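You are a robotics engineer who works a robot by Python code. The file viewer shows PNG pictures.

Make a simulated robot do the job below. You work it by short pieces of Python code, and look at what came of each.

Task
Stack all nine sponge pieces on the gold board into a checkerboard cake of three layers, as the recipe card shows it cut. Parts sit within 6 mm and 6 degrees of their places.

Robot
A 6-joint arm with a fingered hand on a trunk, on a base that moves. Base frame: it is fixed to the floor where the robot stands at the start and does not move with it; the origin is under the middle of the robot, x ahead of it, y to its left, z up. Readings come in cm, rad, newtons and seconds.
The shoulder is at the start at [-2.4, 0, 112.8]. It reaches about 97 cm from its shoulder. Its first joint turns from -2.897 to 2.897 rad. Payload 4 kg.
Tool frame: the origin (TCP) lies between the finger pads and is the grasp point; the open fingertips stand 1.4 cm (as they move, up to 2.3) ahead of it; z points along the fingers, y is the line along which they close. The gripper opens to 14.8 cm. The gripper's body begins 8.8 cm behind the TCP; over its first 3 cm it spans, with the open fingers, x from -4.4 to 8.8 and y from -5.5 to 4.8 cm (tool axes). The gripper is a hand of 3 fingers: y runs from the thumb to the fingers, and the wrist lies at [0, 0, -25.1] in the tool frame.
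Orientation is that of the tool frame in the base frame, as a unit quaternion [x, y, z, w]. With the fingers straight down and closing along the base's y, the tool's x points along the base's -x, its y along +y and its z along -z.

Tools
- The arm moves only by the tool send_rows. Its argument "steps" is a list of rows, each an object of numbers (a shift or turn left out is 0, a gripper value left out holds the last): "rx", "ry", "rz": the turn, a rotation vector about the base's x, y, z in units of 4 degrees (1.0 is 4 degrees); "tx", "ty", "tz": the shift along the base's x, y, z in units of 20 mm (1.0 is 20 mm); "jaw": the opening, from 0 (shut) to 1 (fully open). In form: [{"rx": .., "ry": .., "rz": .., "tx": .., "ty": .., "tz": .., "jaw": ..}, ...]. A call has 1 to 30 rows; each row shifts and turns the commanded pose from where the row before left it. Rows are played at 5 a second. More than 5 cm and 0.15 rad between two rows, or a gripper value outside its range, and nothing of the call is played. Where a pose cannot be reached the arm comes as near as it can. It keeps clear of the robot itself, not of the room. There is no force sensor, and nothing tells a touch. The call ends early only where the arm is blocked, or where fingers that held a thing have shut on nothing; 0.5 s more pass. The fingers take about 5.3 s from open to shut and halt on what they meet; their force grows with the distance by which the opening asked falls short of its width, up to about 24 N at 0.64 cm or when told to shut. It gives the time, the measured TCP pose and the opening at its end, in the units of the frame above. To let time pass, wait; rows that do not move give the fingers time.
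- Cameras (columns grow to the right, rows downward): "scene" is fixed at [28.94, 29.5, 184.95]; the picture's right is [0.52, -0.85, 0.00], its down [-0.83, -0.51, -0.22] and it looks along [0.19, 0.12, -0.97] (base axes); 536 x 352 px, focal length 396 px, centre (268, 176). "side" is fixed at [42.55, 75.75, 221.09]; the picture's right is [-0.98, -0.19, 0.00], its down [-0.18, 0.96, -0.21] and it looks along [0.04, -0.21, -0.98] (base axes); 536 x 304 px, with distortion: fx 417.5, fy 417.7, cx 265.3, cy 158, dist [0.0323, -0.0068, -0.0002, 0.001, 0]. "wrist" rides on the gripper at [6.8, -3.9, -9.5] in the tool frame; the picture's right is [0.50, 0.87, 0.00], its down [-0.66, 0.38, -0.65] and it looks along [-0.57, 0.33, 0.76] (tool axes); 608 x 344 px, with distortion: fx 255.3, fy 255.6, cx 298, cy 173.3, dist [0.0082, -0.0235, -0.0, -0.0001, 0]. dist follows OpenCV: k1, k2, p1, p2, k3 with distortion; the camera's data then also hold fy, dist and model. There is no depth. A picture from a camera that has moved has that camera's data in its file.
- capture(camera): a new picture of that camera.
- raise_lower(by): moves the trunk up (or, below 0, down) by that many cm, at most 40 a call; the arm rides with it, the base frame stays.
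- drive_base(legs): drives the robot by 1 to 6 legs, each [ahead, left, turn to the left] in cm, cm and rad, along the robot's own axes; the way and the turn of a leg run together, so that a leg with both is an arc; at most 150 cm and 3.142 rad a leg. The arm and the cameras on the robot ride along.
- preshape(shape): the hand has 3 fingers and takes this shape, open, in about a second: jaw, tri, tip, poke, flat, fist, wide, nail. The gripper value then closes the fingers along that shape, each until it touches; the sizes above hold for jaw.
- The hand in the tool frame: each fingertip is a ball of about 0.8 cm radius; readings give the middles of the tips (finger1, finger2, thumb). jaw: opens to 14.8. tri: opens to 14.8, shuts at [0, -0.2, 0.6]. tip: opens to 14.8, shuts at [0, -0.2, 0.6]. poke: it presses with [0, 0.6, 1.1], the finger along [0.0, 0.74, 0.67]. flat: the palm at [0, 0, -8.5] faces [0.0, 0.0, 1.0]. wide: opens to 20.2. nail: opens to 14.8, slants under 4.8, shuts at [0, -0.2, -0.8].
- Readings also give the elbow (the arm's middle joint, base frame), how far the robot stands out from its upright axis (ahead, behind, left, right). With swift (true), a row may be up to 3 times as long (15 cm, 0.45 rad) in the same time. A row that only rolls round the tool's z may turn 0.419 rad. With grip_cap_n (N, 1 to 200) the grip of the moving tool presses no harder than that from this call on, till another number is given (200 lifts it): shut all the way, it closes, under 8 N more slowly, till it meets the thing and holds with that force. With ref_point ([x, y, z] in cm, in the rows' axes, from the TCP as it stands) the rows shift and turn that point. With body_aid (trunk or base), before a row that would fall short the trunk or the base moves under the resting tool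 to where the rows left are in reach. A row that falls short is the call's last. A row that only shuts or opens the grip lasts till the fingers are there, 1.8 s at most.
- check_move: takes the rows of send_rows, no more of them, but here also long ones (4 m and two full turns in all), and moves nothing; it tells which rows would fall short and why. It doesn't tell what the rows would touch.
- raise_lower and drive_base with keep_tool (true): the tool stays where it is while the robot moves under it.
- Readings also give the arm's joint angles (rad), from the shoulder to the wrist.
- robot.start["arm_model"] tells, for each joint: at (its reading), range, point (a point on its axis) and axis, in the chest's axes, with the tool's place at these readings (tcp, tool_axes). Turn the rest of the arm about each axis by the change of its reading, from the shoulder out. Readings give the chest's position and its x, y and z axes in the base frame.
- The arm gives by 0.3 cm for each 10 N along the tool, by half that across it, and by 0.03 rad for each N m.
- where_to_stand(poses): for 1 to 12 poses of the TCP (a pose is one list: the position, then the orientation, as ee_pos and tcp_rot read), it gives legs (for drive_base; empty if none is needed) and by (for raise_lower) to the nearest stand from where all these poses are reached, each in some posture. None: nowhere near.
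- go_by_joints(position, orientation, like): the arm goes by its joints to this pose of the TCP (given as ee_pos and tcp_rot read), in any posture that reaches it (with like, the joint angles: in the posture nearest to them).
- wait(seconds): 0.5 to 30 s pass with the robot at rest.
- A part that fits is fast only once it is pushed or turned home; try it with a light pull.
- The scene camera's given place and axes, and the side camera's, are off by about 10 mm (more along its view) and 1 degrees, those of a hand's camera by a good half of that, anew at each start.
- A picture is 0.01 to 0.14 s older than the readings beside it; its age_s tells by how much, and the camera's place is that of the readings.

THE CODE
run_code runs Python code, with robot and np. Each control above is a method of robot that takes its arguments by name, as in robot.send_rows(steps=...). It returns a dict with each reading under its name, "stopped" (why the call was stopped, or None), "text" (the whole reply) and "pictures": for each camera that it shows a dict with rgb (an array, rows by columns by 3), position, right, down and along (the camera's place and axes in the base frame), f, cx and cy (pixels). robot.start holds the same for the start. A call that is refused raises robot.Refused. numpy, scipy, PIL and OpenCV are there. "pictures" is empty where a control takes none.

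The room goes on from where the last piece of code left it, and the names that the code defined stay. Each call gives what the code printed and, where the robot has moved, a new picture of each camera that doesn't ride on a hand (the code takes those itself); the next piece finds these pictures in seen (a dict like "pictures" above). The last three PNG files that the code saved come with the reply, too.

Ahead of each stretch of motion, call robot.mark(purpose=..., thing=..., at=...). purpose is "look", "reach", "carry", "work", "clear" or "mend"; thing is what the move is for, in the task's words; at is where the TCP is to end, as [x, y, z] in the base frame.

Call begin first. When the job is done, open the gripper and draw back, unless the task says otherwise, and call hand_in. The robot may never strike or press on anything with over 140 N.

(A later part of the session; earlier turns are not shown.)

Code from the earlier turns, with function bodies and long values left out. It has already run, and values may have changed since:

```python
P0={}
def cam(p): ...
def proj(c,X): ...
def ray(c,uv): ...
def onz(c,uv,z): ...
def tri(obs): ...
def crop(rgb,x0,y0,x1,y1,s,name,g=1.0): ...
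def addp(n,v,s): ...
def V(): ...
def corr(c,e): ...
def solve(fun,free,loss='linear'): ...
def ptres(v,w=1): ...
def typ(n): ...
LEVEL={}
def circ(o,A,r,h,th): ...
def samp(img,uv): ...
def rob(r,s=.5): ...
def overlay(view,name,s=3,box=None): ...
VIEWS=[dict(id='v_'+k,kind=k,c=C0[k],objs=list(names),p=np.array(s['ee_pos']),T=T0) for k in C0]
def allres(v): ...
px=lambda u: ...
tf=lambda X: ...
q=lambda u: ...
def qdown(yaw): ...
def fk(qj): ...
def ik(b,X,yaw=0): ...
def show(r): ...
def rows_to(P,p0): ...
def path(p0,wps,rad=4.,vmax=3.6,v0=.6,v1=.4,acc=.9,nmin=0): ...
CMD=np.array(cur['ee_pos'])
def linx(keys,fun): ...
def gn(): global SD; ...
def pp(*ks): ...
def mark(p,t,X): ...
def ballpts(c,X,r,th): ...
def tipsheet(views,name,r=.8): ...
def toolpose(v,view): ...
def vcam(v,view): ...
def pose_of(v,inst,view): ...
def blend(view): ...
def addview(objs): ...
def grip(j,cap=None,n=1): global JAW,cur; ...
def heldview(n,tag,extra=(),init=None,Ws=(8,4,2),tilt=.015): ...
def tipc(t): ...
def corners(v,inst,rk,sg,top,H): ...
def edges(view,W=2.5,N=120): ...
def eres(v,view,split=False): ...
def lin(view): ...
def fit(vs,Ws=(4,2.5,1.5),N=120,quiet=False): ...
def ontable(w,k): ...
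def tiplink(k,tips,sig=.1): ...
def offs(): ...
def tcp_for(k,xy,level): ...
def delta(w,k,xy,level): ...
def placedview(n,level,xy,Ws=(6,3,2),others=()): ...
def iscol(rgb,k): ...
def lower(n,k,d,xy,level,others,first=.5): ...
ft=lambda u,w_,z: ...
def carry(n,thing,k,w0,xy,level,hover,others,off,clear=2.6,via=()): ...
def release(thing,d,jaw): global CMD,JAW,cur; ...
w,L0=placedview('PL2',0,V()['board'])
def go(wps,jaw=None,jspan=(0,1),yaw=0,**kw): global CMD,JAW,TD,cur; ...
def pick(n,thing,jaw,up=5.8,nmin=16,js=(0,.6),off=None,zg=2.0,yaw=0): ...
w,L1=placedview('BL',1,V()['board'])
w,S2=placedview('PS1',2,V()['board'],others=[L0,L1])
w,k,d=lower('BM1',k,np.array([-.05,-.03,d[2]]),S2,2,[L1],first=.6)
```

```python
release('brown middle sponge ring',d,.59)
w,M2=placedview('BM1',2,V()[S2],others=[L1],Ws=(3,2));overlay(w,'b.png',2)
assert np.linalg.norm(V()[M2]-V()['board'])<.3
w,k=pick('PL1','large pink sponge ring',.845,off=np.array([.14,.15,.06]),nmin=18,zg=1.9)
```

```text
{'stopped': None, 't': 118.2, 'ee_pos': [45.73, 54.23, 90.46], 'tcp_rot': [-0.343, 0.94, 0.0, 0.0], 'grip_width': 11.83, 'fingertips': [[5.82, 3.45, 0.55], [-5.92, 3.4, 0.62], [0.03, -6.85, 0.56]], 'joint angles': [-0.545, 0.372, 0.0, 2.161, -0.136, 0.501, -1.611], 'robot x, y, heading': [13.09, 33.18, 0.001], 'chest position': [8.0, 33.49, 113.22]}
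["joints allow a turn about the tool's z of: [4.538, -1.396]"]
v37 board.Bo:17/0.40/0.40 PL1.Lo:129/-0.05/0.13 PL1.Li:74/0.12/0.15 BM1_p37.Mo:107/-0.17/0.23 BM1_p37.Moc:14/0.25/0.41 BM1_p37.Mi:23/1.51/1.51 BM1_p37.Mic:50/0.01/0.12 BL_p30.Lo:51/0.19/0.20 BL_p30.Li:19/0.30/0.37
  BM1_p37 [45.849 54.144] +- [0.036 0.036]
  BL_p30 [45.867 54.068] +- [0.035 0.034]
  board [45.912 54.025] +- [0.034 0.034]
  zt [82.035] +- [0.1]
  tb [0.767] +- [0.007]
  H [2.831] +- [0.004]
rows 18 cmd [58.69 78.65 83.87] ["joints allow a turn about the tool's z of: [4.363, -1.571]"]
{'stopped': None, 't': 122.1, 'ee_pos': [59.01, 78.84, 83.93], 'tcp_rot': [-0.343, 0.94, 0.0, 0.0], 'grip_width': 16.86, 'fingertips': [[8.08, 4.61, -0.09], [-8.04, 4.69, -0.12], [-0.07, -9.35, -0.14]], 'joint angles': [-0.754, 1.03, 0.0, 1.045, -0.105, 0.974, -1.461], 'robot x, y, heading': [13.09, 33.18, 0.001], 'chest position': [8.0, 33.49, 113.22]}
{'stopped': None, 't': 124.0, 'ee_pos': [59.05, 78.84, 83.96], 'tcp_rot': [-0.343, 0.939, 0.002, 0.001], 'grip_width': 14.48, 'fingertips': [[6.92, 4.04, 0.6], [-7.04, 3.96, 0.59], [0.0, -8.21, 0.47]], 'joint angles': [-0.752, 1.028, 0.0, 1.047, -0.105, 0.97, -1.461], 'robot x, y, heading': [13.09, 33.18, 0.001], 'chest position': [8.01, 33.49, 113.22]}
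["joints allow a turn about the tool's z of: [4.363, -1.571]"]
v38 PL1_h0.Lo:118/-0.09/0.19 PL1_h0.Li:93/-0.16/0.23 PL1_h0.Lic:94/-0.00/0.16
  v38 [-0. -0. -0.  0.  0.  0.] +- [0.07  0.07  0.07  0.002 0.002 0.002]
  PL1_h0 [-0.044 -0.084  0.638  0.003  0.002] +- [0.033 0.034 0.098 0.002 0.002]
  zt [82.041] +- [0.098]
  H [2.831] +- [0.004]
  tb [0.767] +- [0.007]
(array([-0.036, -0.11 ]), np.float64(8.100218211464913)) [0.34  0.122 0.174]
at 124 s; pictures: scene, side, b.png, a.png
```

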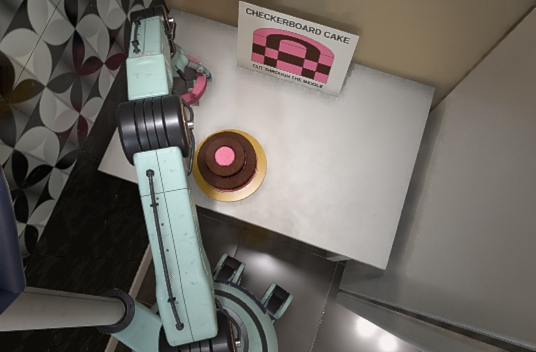

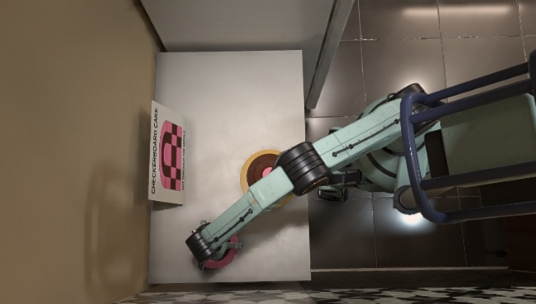

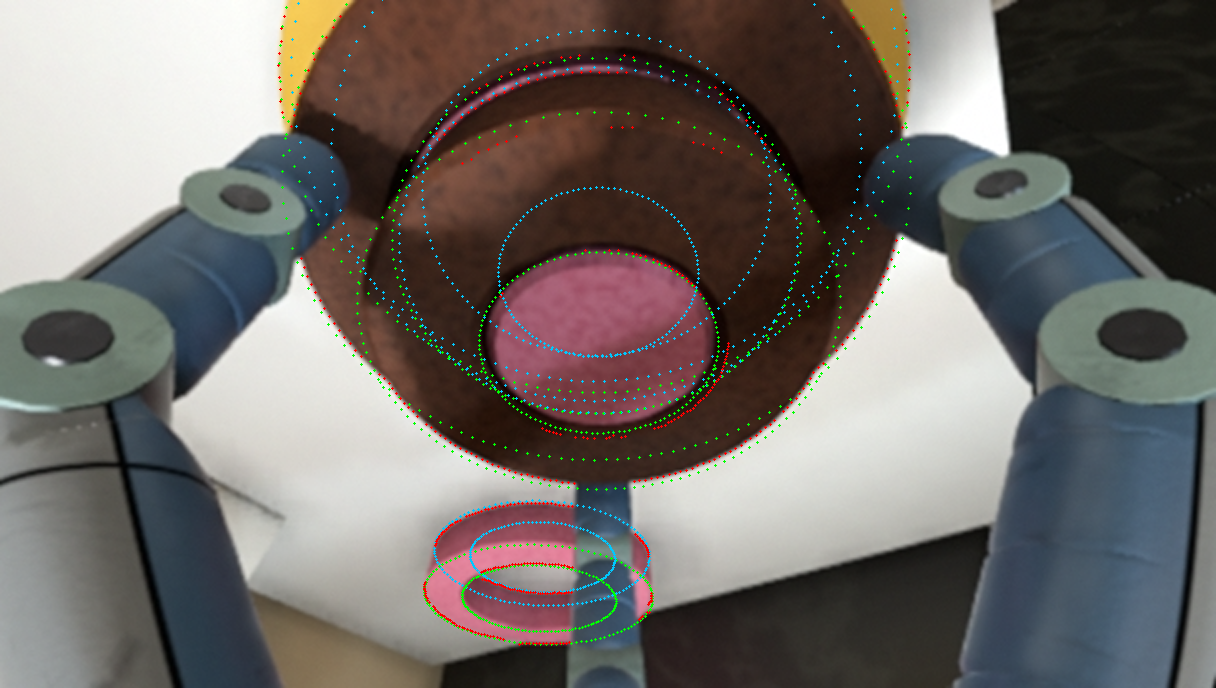

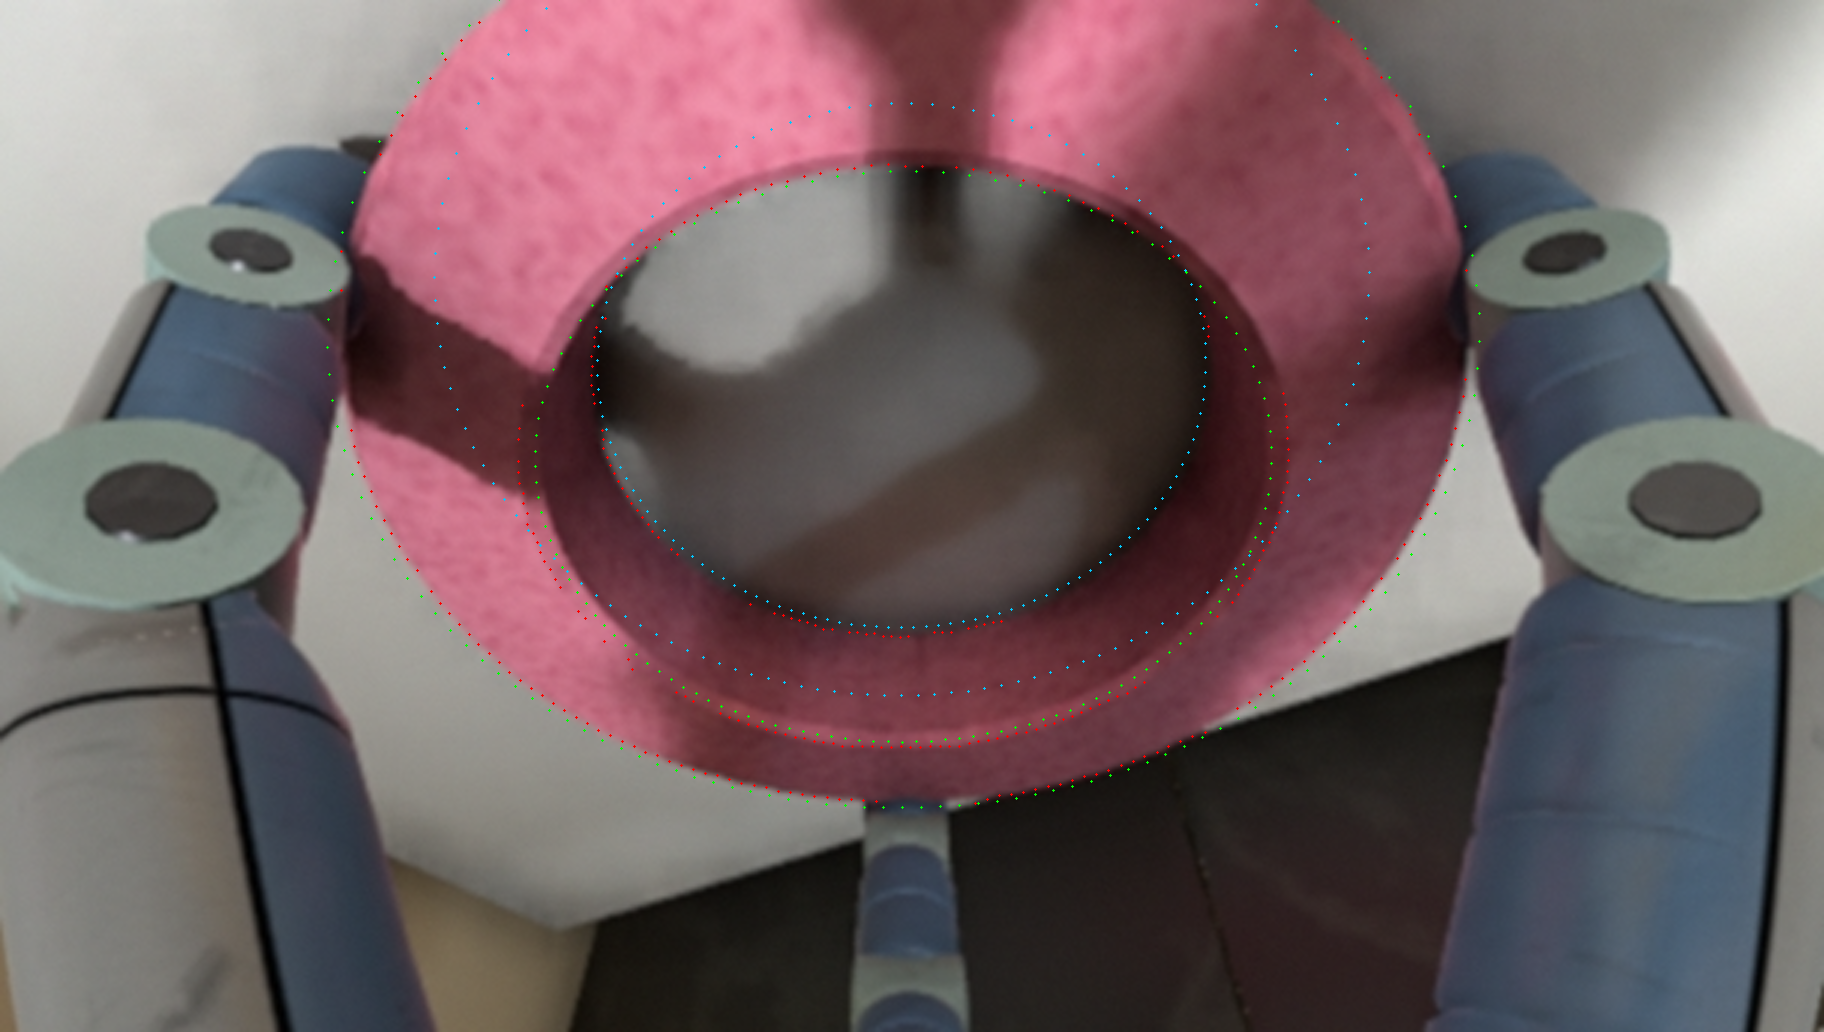

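```python
w,k=carry('PL1','large pink sponge ring',k,w,M2,2,3.5,[L0,L1,M2],np.array([.17,.11,.04]),clear=2.2)
d=delta(w,k,V()[M2],2)
```

```text
rows 17 cmd [45.59 54.07 93.98] ["joints allow a turn about the tool's z of: [4.538, -1.396]"]
{'stopped': None, 't': 127.9, 'ee_pos': [45.82, 54.27, 94.05], 'tcp_rot': [-0.343, 0.939, 0.001, -0.001], 'grip_width': 14.58, 'fingertips': [[6.88, 3.9, 0.57], [-6.94, 3.84, 0.58], [0.03, -8.2, 0.65]], 'joint angles': [-0.548, 0.293, 0.0, 2.147, -0.117, 0.593, -1.628], 'robot x, y, heading': [13.09, 33.18, 0.001], 'chest position': [8.01, 33.49, 113.22]}
v39 PL1_h1.Lo:121/-0.02/0.23 PL1_h1.Li:156/-0.09/0.14 PL1_h1.Lic:95/0.10/0.23 BL_p30.Lo:14/0.19/0.19 BM1_p37.Mo:60/-0.16/0.21 BM1_p37.Mi:38/0.48/0.59 BM1_p37.Mic:28/0.30/0.34
  v39 [ 0.012 -0.025 -0.21   0.    -0.    -0.   ] +- [0.033 0.03  0.034 0.001 0.001 0.001]
  PL1_h1 [-0.023 -0.122  0.669 -0.     0.005] +- [0.032 0.032 0.096 0.001 0.001]
  zt [82.038] +- [0.097]
  H [2.83] +- [0.004]
  tb [0.766] +- [0.007]
  PL2_p18 [45.909 54.044] +- [0.033 0.033]
  BL_p30 [45.858 54.081] +- [0.033 0.033]
  BM1_p37 [45.839 54.159] +- [0.035 0.034]
[0.172 0.078 0.213] slip [ 0.009 -0.048  0.032 -0.003  0.002]
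  board [45.901 54.037] +- [0.033 0.033]
delta [-0.016  0.087 -3.647] tilt deg [ 0.179 -0.022]
at 128 s; pictures: scene, side, a.png
```

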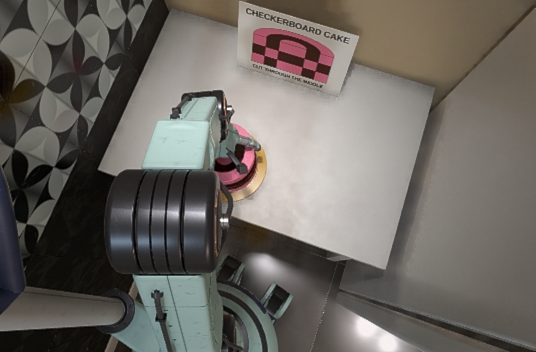

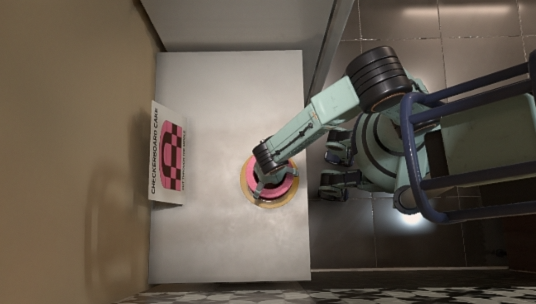

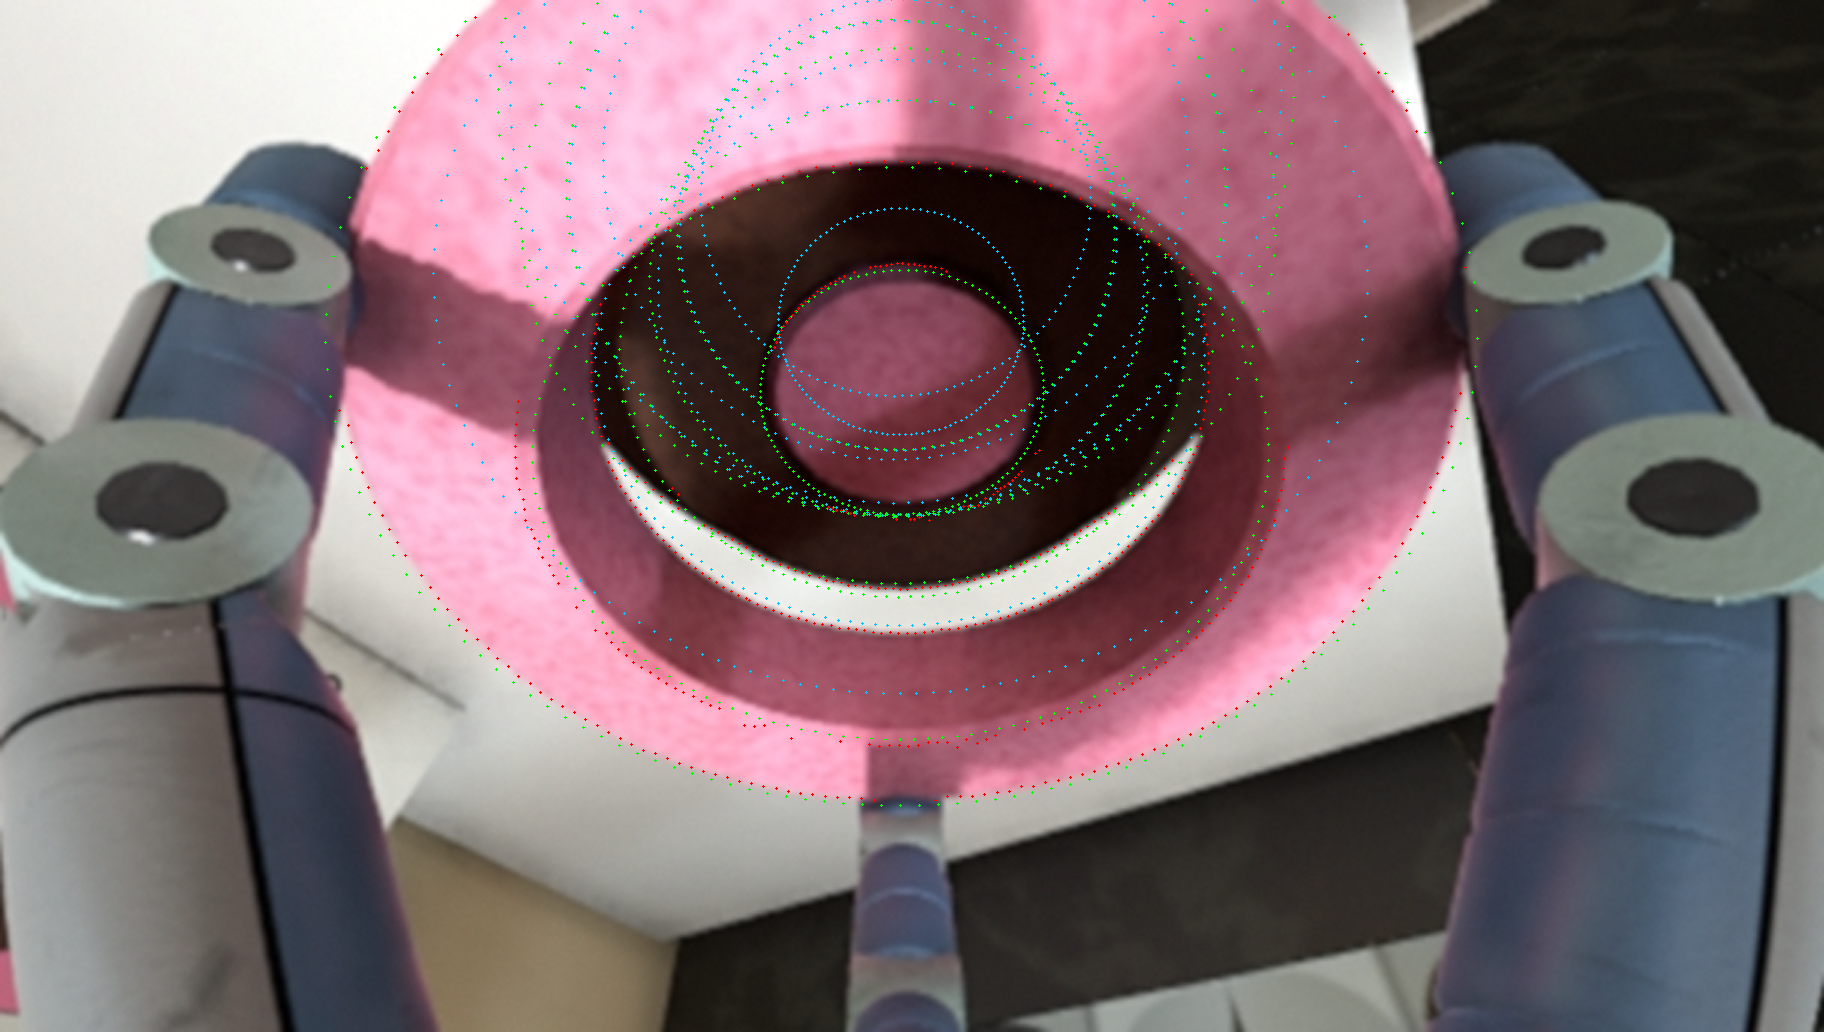

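```python
w,k,d=lower('PL1',k,np.array([0,.03,-3.53]),M2,2,[],first=.6)
```

```text
rows 9 cmd [45.59 54.1  90.45] ["joints allow a turn about the tool's z of: [4.538, -1.396]"]
{'stopped': None, 't': 130.2, 'ee_pos': [45.89, 54.16, 90.5], 'tcp_rot': [-0.343, 0.939, 0.001, 0.0], 'grip_width': 14.67, 'fingertips': [[7.02, 3.94, 0.59], [-6.94, 3.84, 0.58], [0.02, -8.33, 0.63]], 'joint angles': [-0.543, 0.37, 0.0, 2.162, -0.138, 0.499, -1.609], 'robot x, y, heading': [13.09, 33.18, 0.001], 'chest position': [8.0, 33.49, 113.22]}
v40 PL1_h2.Lo:120/0.02/0.17 PL1_h2.Li:43/0.01/0.17 PL1_h2.Lic:112/0.02/0.13
  v40 [ 0.  0.  0.  0. -0.  0.] +- [0.07  0.07  0.07  0.002 0.002 0.002]
  PL1_h2 [-0.026 -0.142  0.694  0.002  0.004] +- [0.032 0.032 0.094 0.002 0.002]
  zt [82.039] +- [0.095]
  H [2.83] +- [0.004]
  tb [0.766] +- [0.007]
[0.301 0.082 0.078] slip [-0.003 -0.021  0.026  0.003 -0.001]
delta [-0.166  0.069  0.043] tilt deg [-0.014  0.06 ]
at 130 s; pictures: scene, side, a.png
```

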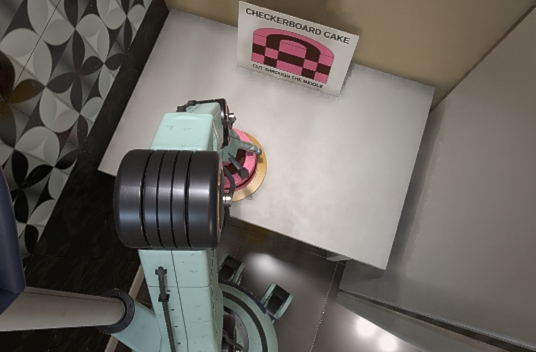

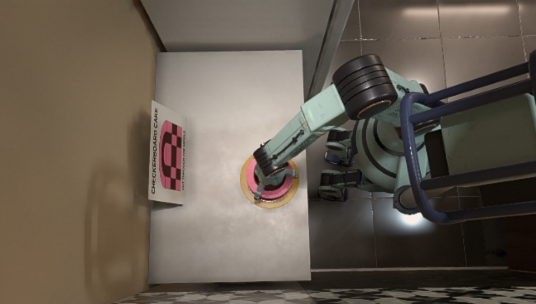

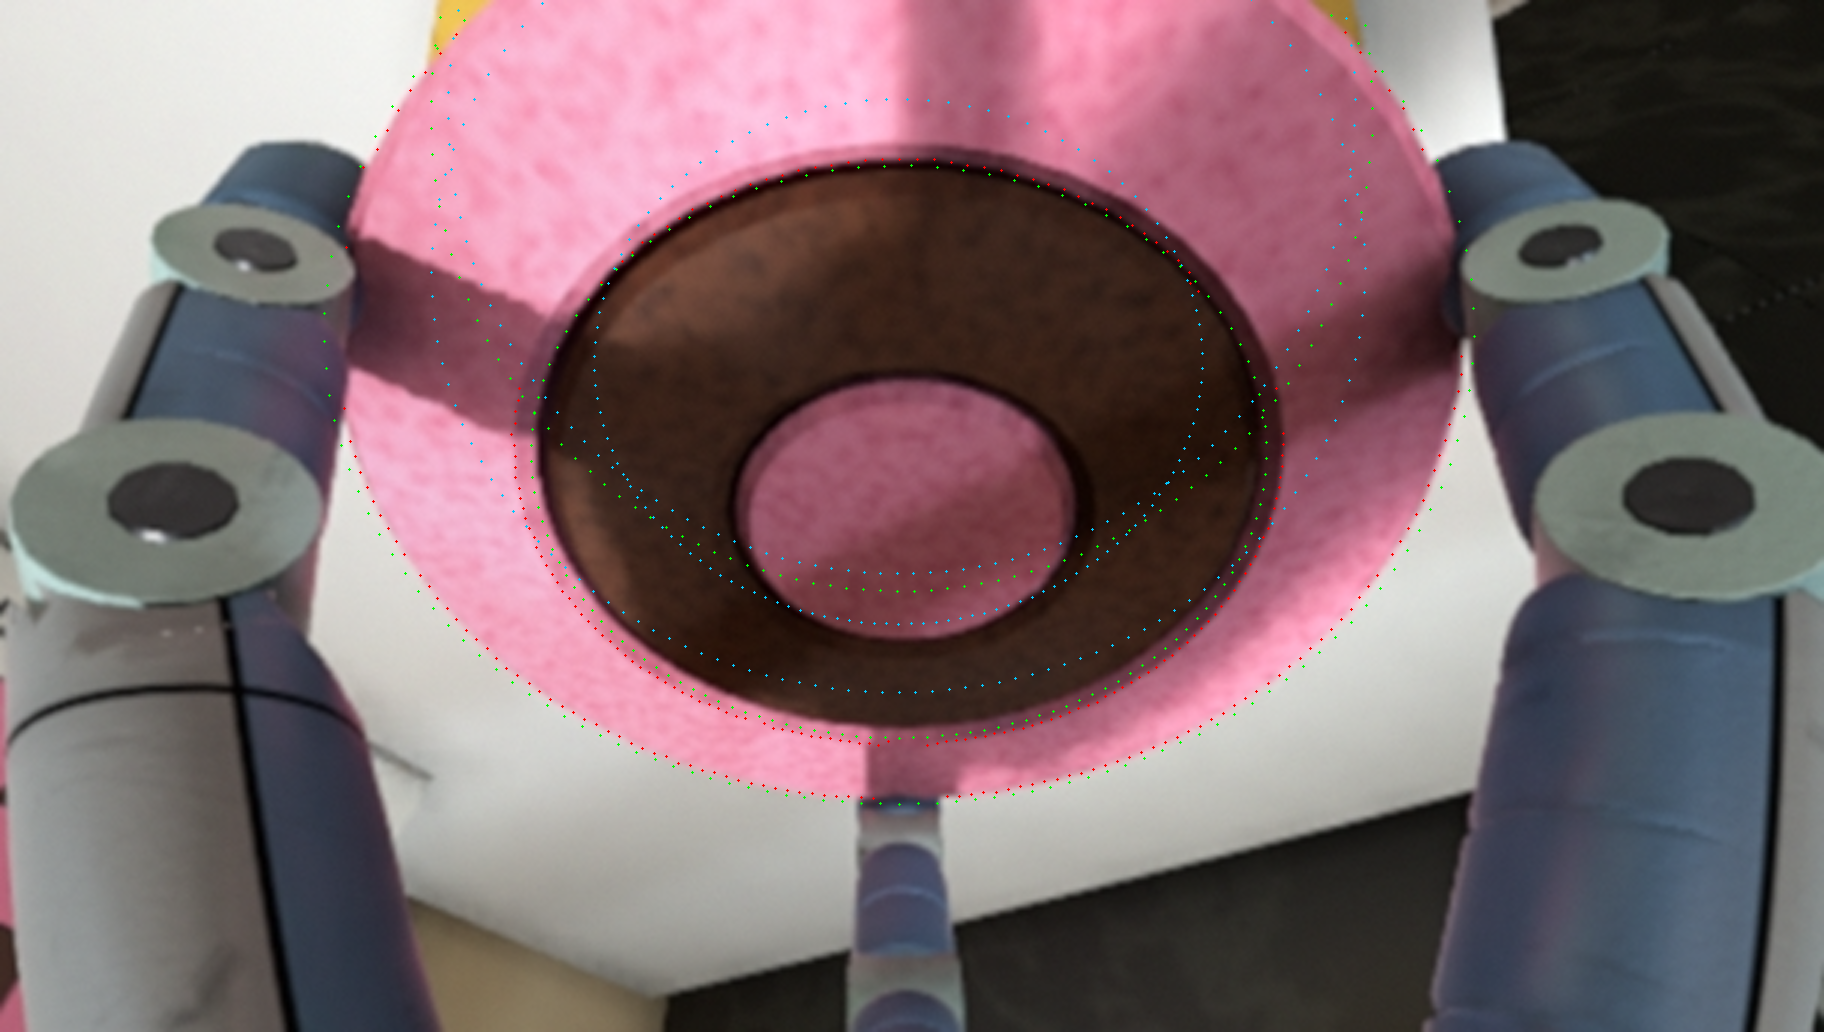

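```python
END=np.array([47,29,100.])
mark('clear','large pink sponge ring',END)
grip(.84)
go([CMD+[0,0,8],END],jaw=1.,rad=3.5,vmax=3.2,acc=.6)
addp('PL1_f',V()['board'],1);LEVEL['PL1_f']=2
addp('BL_f',V()['board'],1);LEVEL['BL_f']=1
addp('PL2_f',V()['board'],1);LEVEL['PL2_f']=0
addp('BM1_f',V()['board'],1);LEVEL['BM1_f']=2
addp('PS1_f',V()['board'],1);LEVEL['PS1_f']=2
addp('board_f',V()['board'],1)
F=['board_f','PL2_f','BL_f','PL1_f','BM1_f','PS1_f']
w=addview(F);fv=[w]
for c_ in ('scene','side'):
    x=dict(id='f_'+c_,kind=c_,c=cam(robot.capture(camera=c_)['pictures'][c_]),objs=F);VIEWS.append(x);fv.append(x)
fit(fv[::-1],(3,2,1.5),N=180);v=V()
print('board moved',v['board_f']-v['board'])
for k_ in F[1:]: print(k_,'off centre mm',(10*(v[k_]-v['board_f'])).round(1),SD[k_])
overlay(w,'a.png',4,(160,60,460,330));crop(w['c']['rgb'],160,60,460,330,4,'b.png')
a=np.hstack([P0['scene']['rgb'][0:280,90:440],fv[1]['c']['rgb'][0:280,90:440]]);crop(a,0,0,700,280,2,'c.png')
```

```text
{'stopped': None, 't': 131.6, 'ee_pos': [45.89, 54.17, 90.48], 'tcp_rot': [-0.343, 0.939, 0.001, -0.001], 'grip_width': 16.96, 'fingertips': [[8.12, 4.63, -0.07], [-8.17, 4.67, -0.2], [-0.08, -9.34, -0.03]], 'joint angles': [-0.541, 0.372, 0.0, 2.161, -0.134, 0.501, -1.614], 'robot x, y, heading': [13.09, 33.18, 0.001], 'chest position': [8.0, 33.49, 113.22]}
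["joints allow a turn about the tool's z of: [4.538, -1.396]"]
rows 14 cmd [ 47.  29. 100.] ["joints allow a turn about the tool's z of: [5.411, -0.524]"]
{'stopped': None, 't': 134.8, 'ee_pos': [47.36, 29.08, 99.94], 'tcp_rot': [-0.343, 0.939, 0.002, 0.0], 'grip_width': 20.02, 'fingertips': [[9.38, 5.4, -1.12], [-9.59, 5.56, -1.22], [-0.03, -10.9, -1.32]], 'joint angles': [0.131, 0.073, 0.0, 2.225, 0.031, 0.716, -2.424], 'robot x, y, heading': [13.09, 33.18, 0.001], 'chest position': [8.01, 33.47, 113.22]}
f_scene board_f.Bo:113/-0.03/0.50 PL2_f.Lo:45/-0.10/0.24 PL1_f.Lo:152/-0.18/0.36 PL1_f.Li:51/-0.09/0.15 BM1_f.Mo:69/0.31/0.31 BM1_f.Mi:76/0.31/0.37 PS1_f.So:95/-0.21/0.21
v41 board_f.Bo:116/0.00/0.16 PL2_f.Lo:19/-0.26/0.39 BL_f.Lo:69/-0.02/0.13 PL1_f.Lo:167/0.14/0.17 PL1_f.Li:57/0.27/0.27 BM1_f.Mo:76/0.18/0.32 BM1_f.Mi:23/0.49/0.49 PS1_f.So:91/-0.11/0.16
board moved [0.027 0.028]
PL2_f off centre mm [ 0.2 -0. ] [0.059 0.052]
BL_f off centre mm [-0.4 -0.3] [0.049 0.049]
PL1_f off centre mm [-0.1 -0. ] [0.038 0.04 ]
BM1_f off centre mm [0.9 0.3] [0.042 0.044]
PS1_f off centre mm [-1.4  0.6] [0.041 0.044]
at 135 s; pictures: scene, side, a.png, b.png, c.png
```

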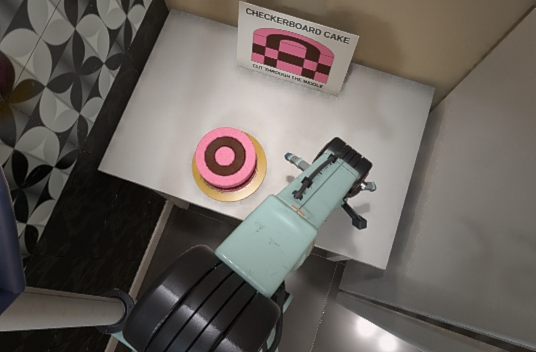

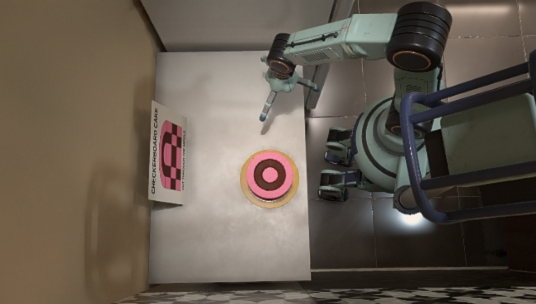

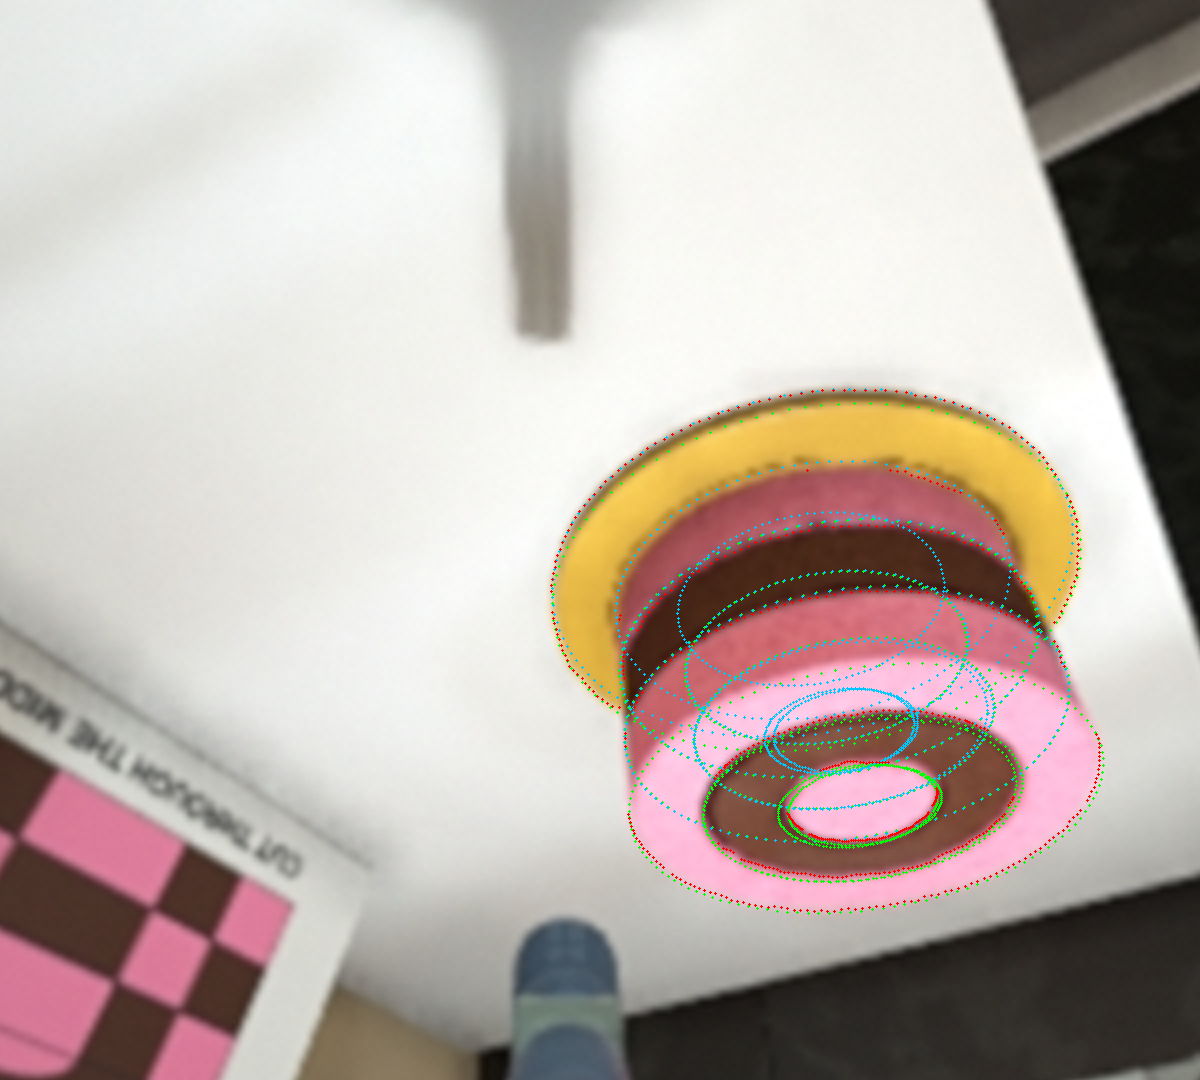

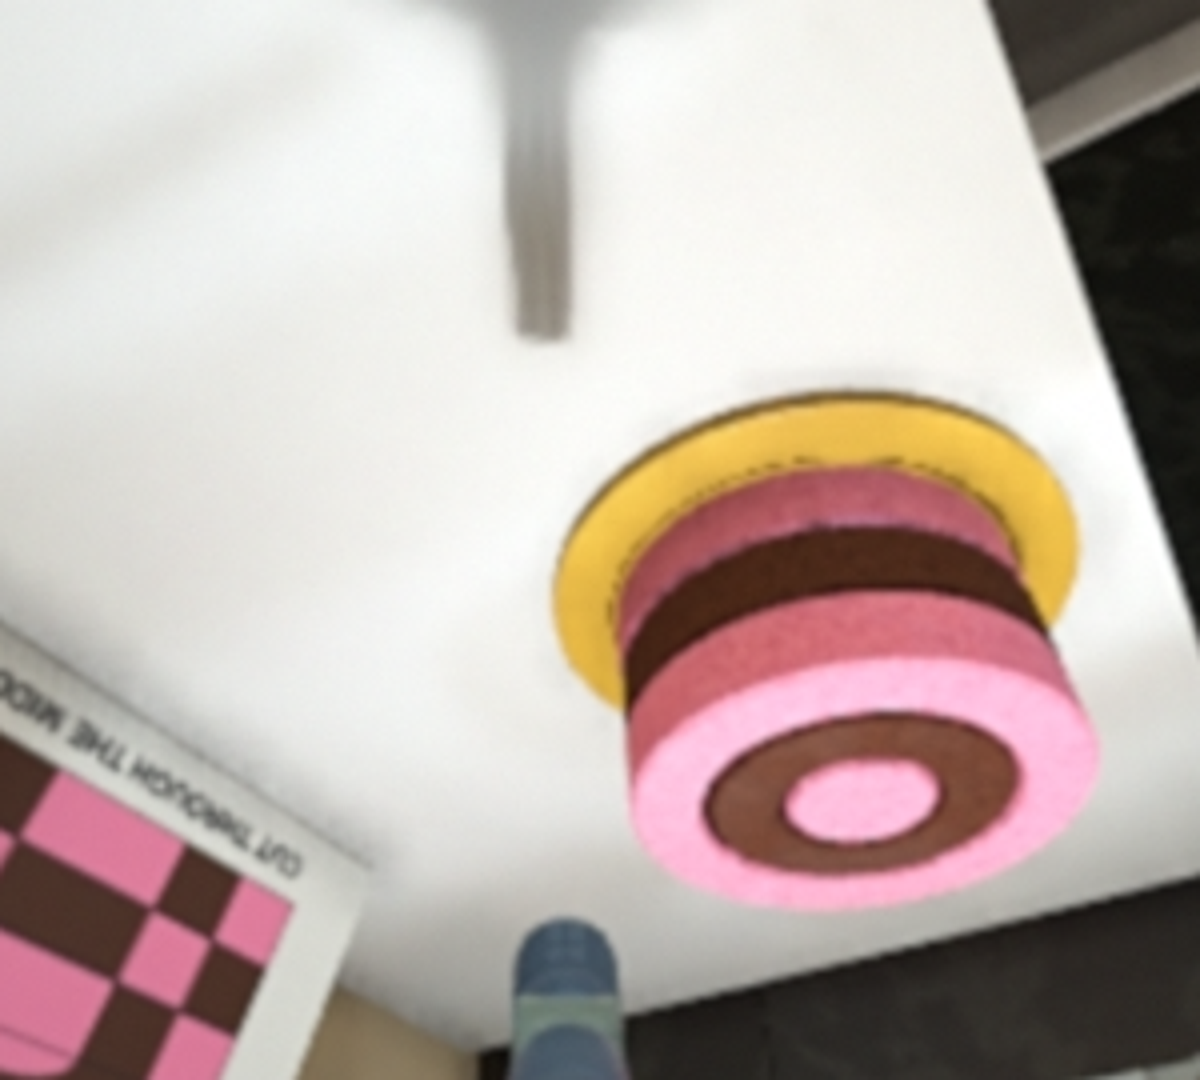

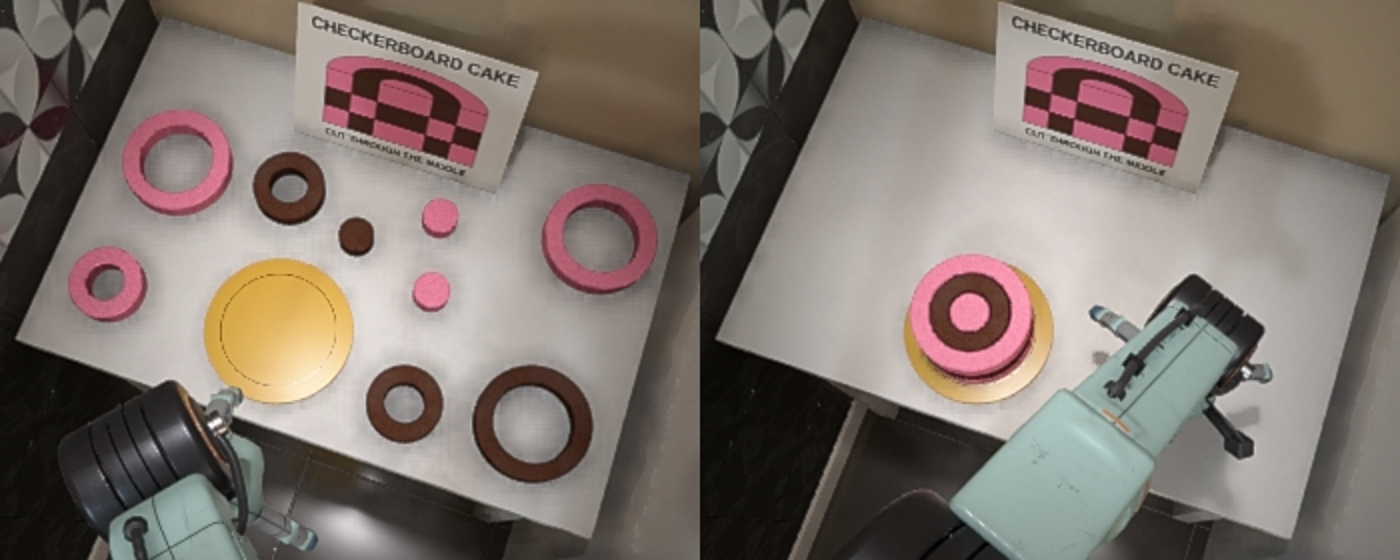

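Request:
hand_in()

```text
Handed in.
```

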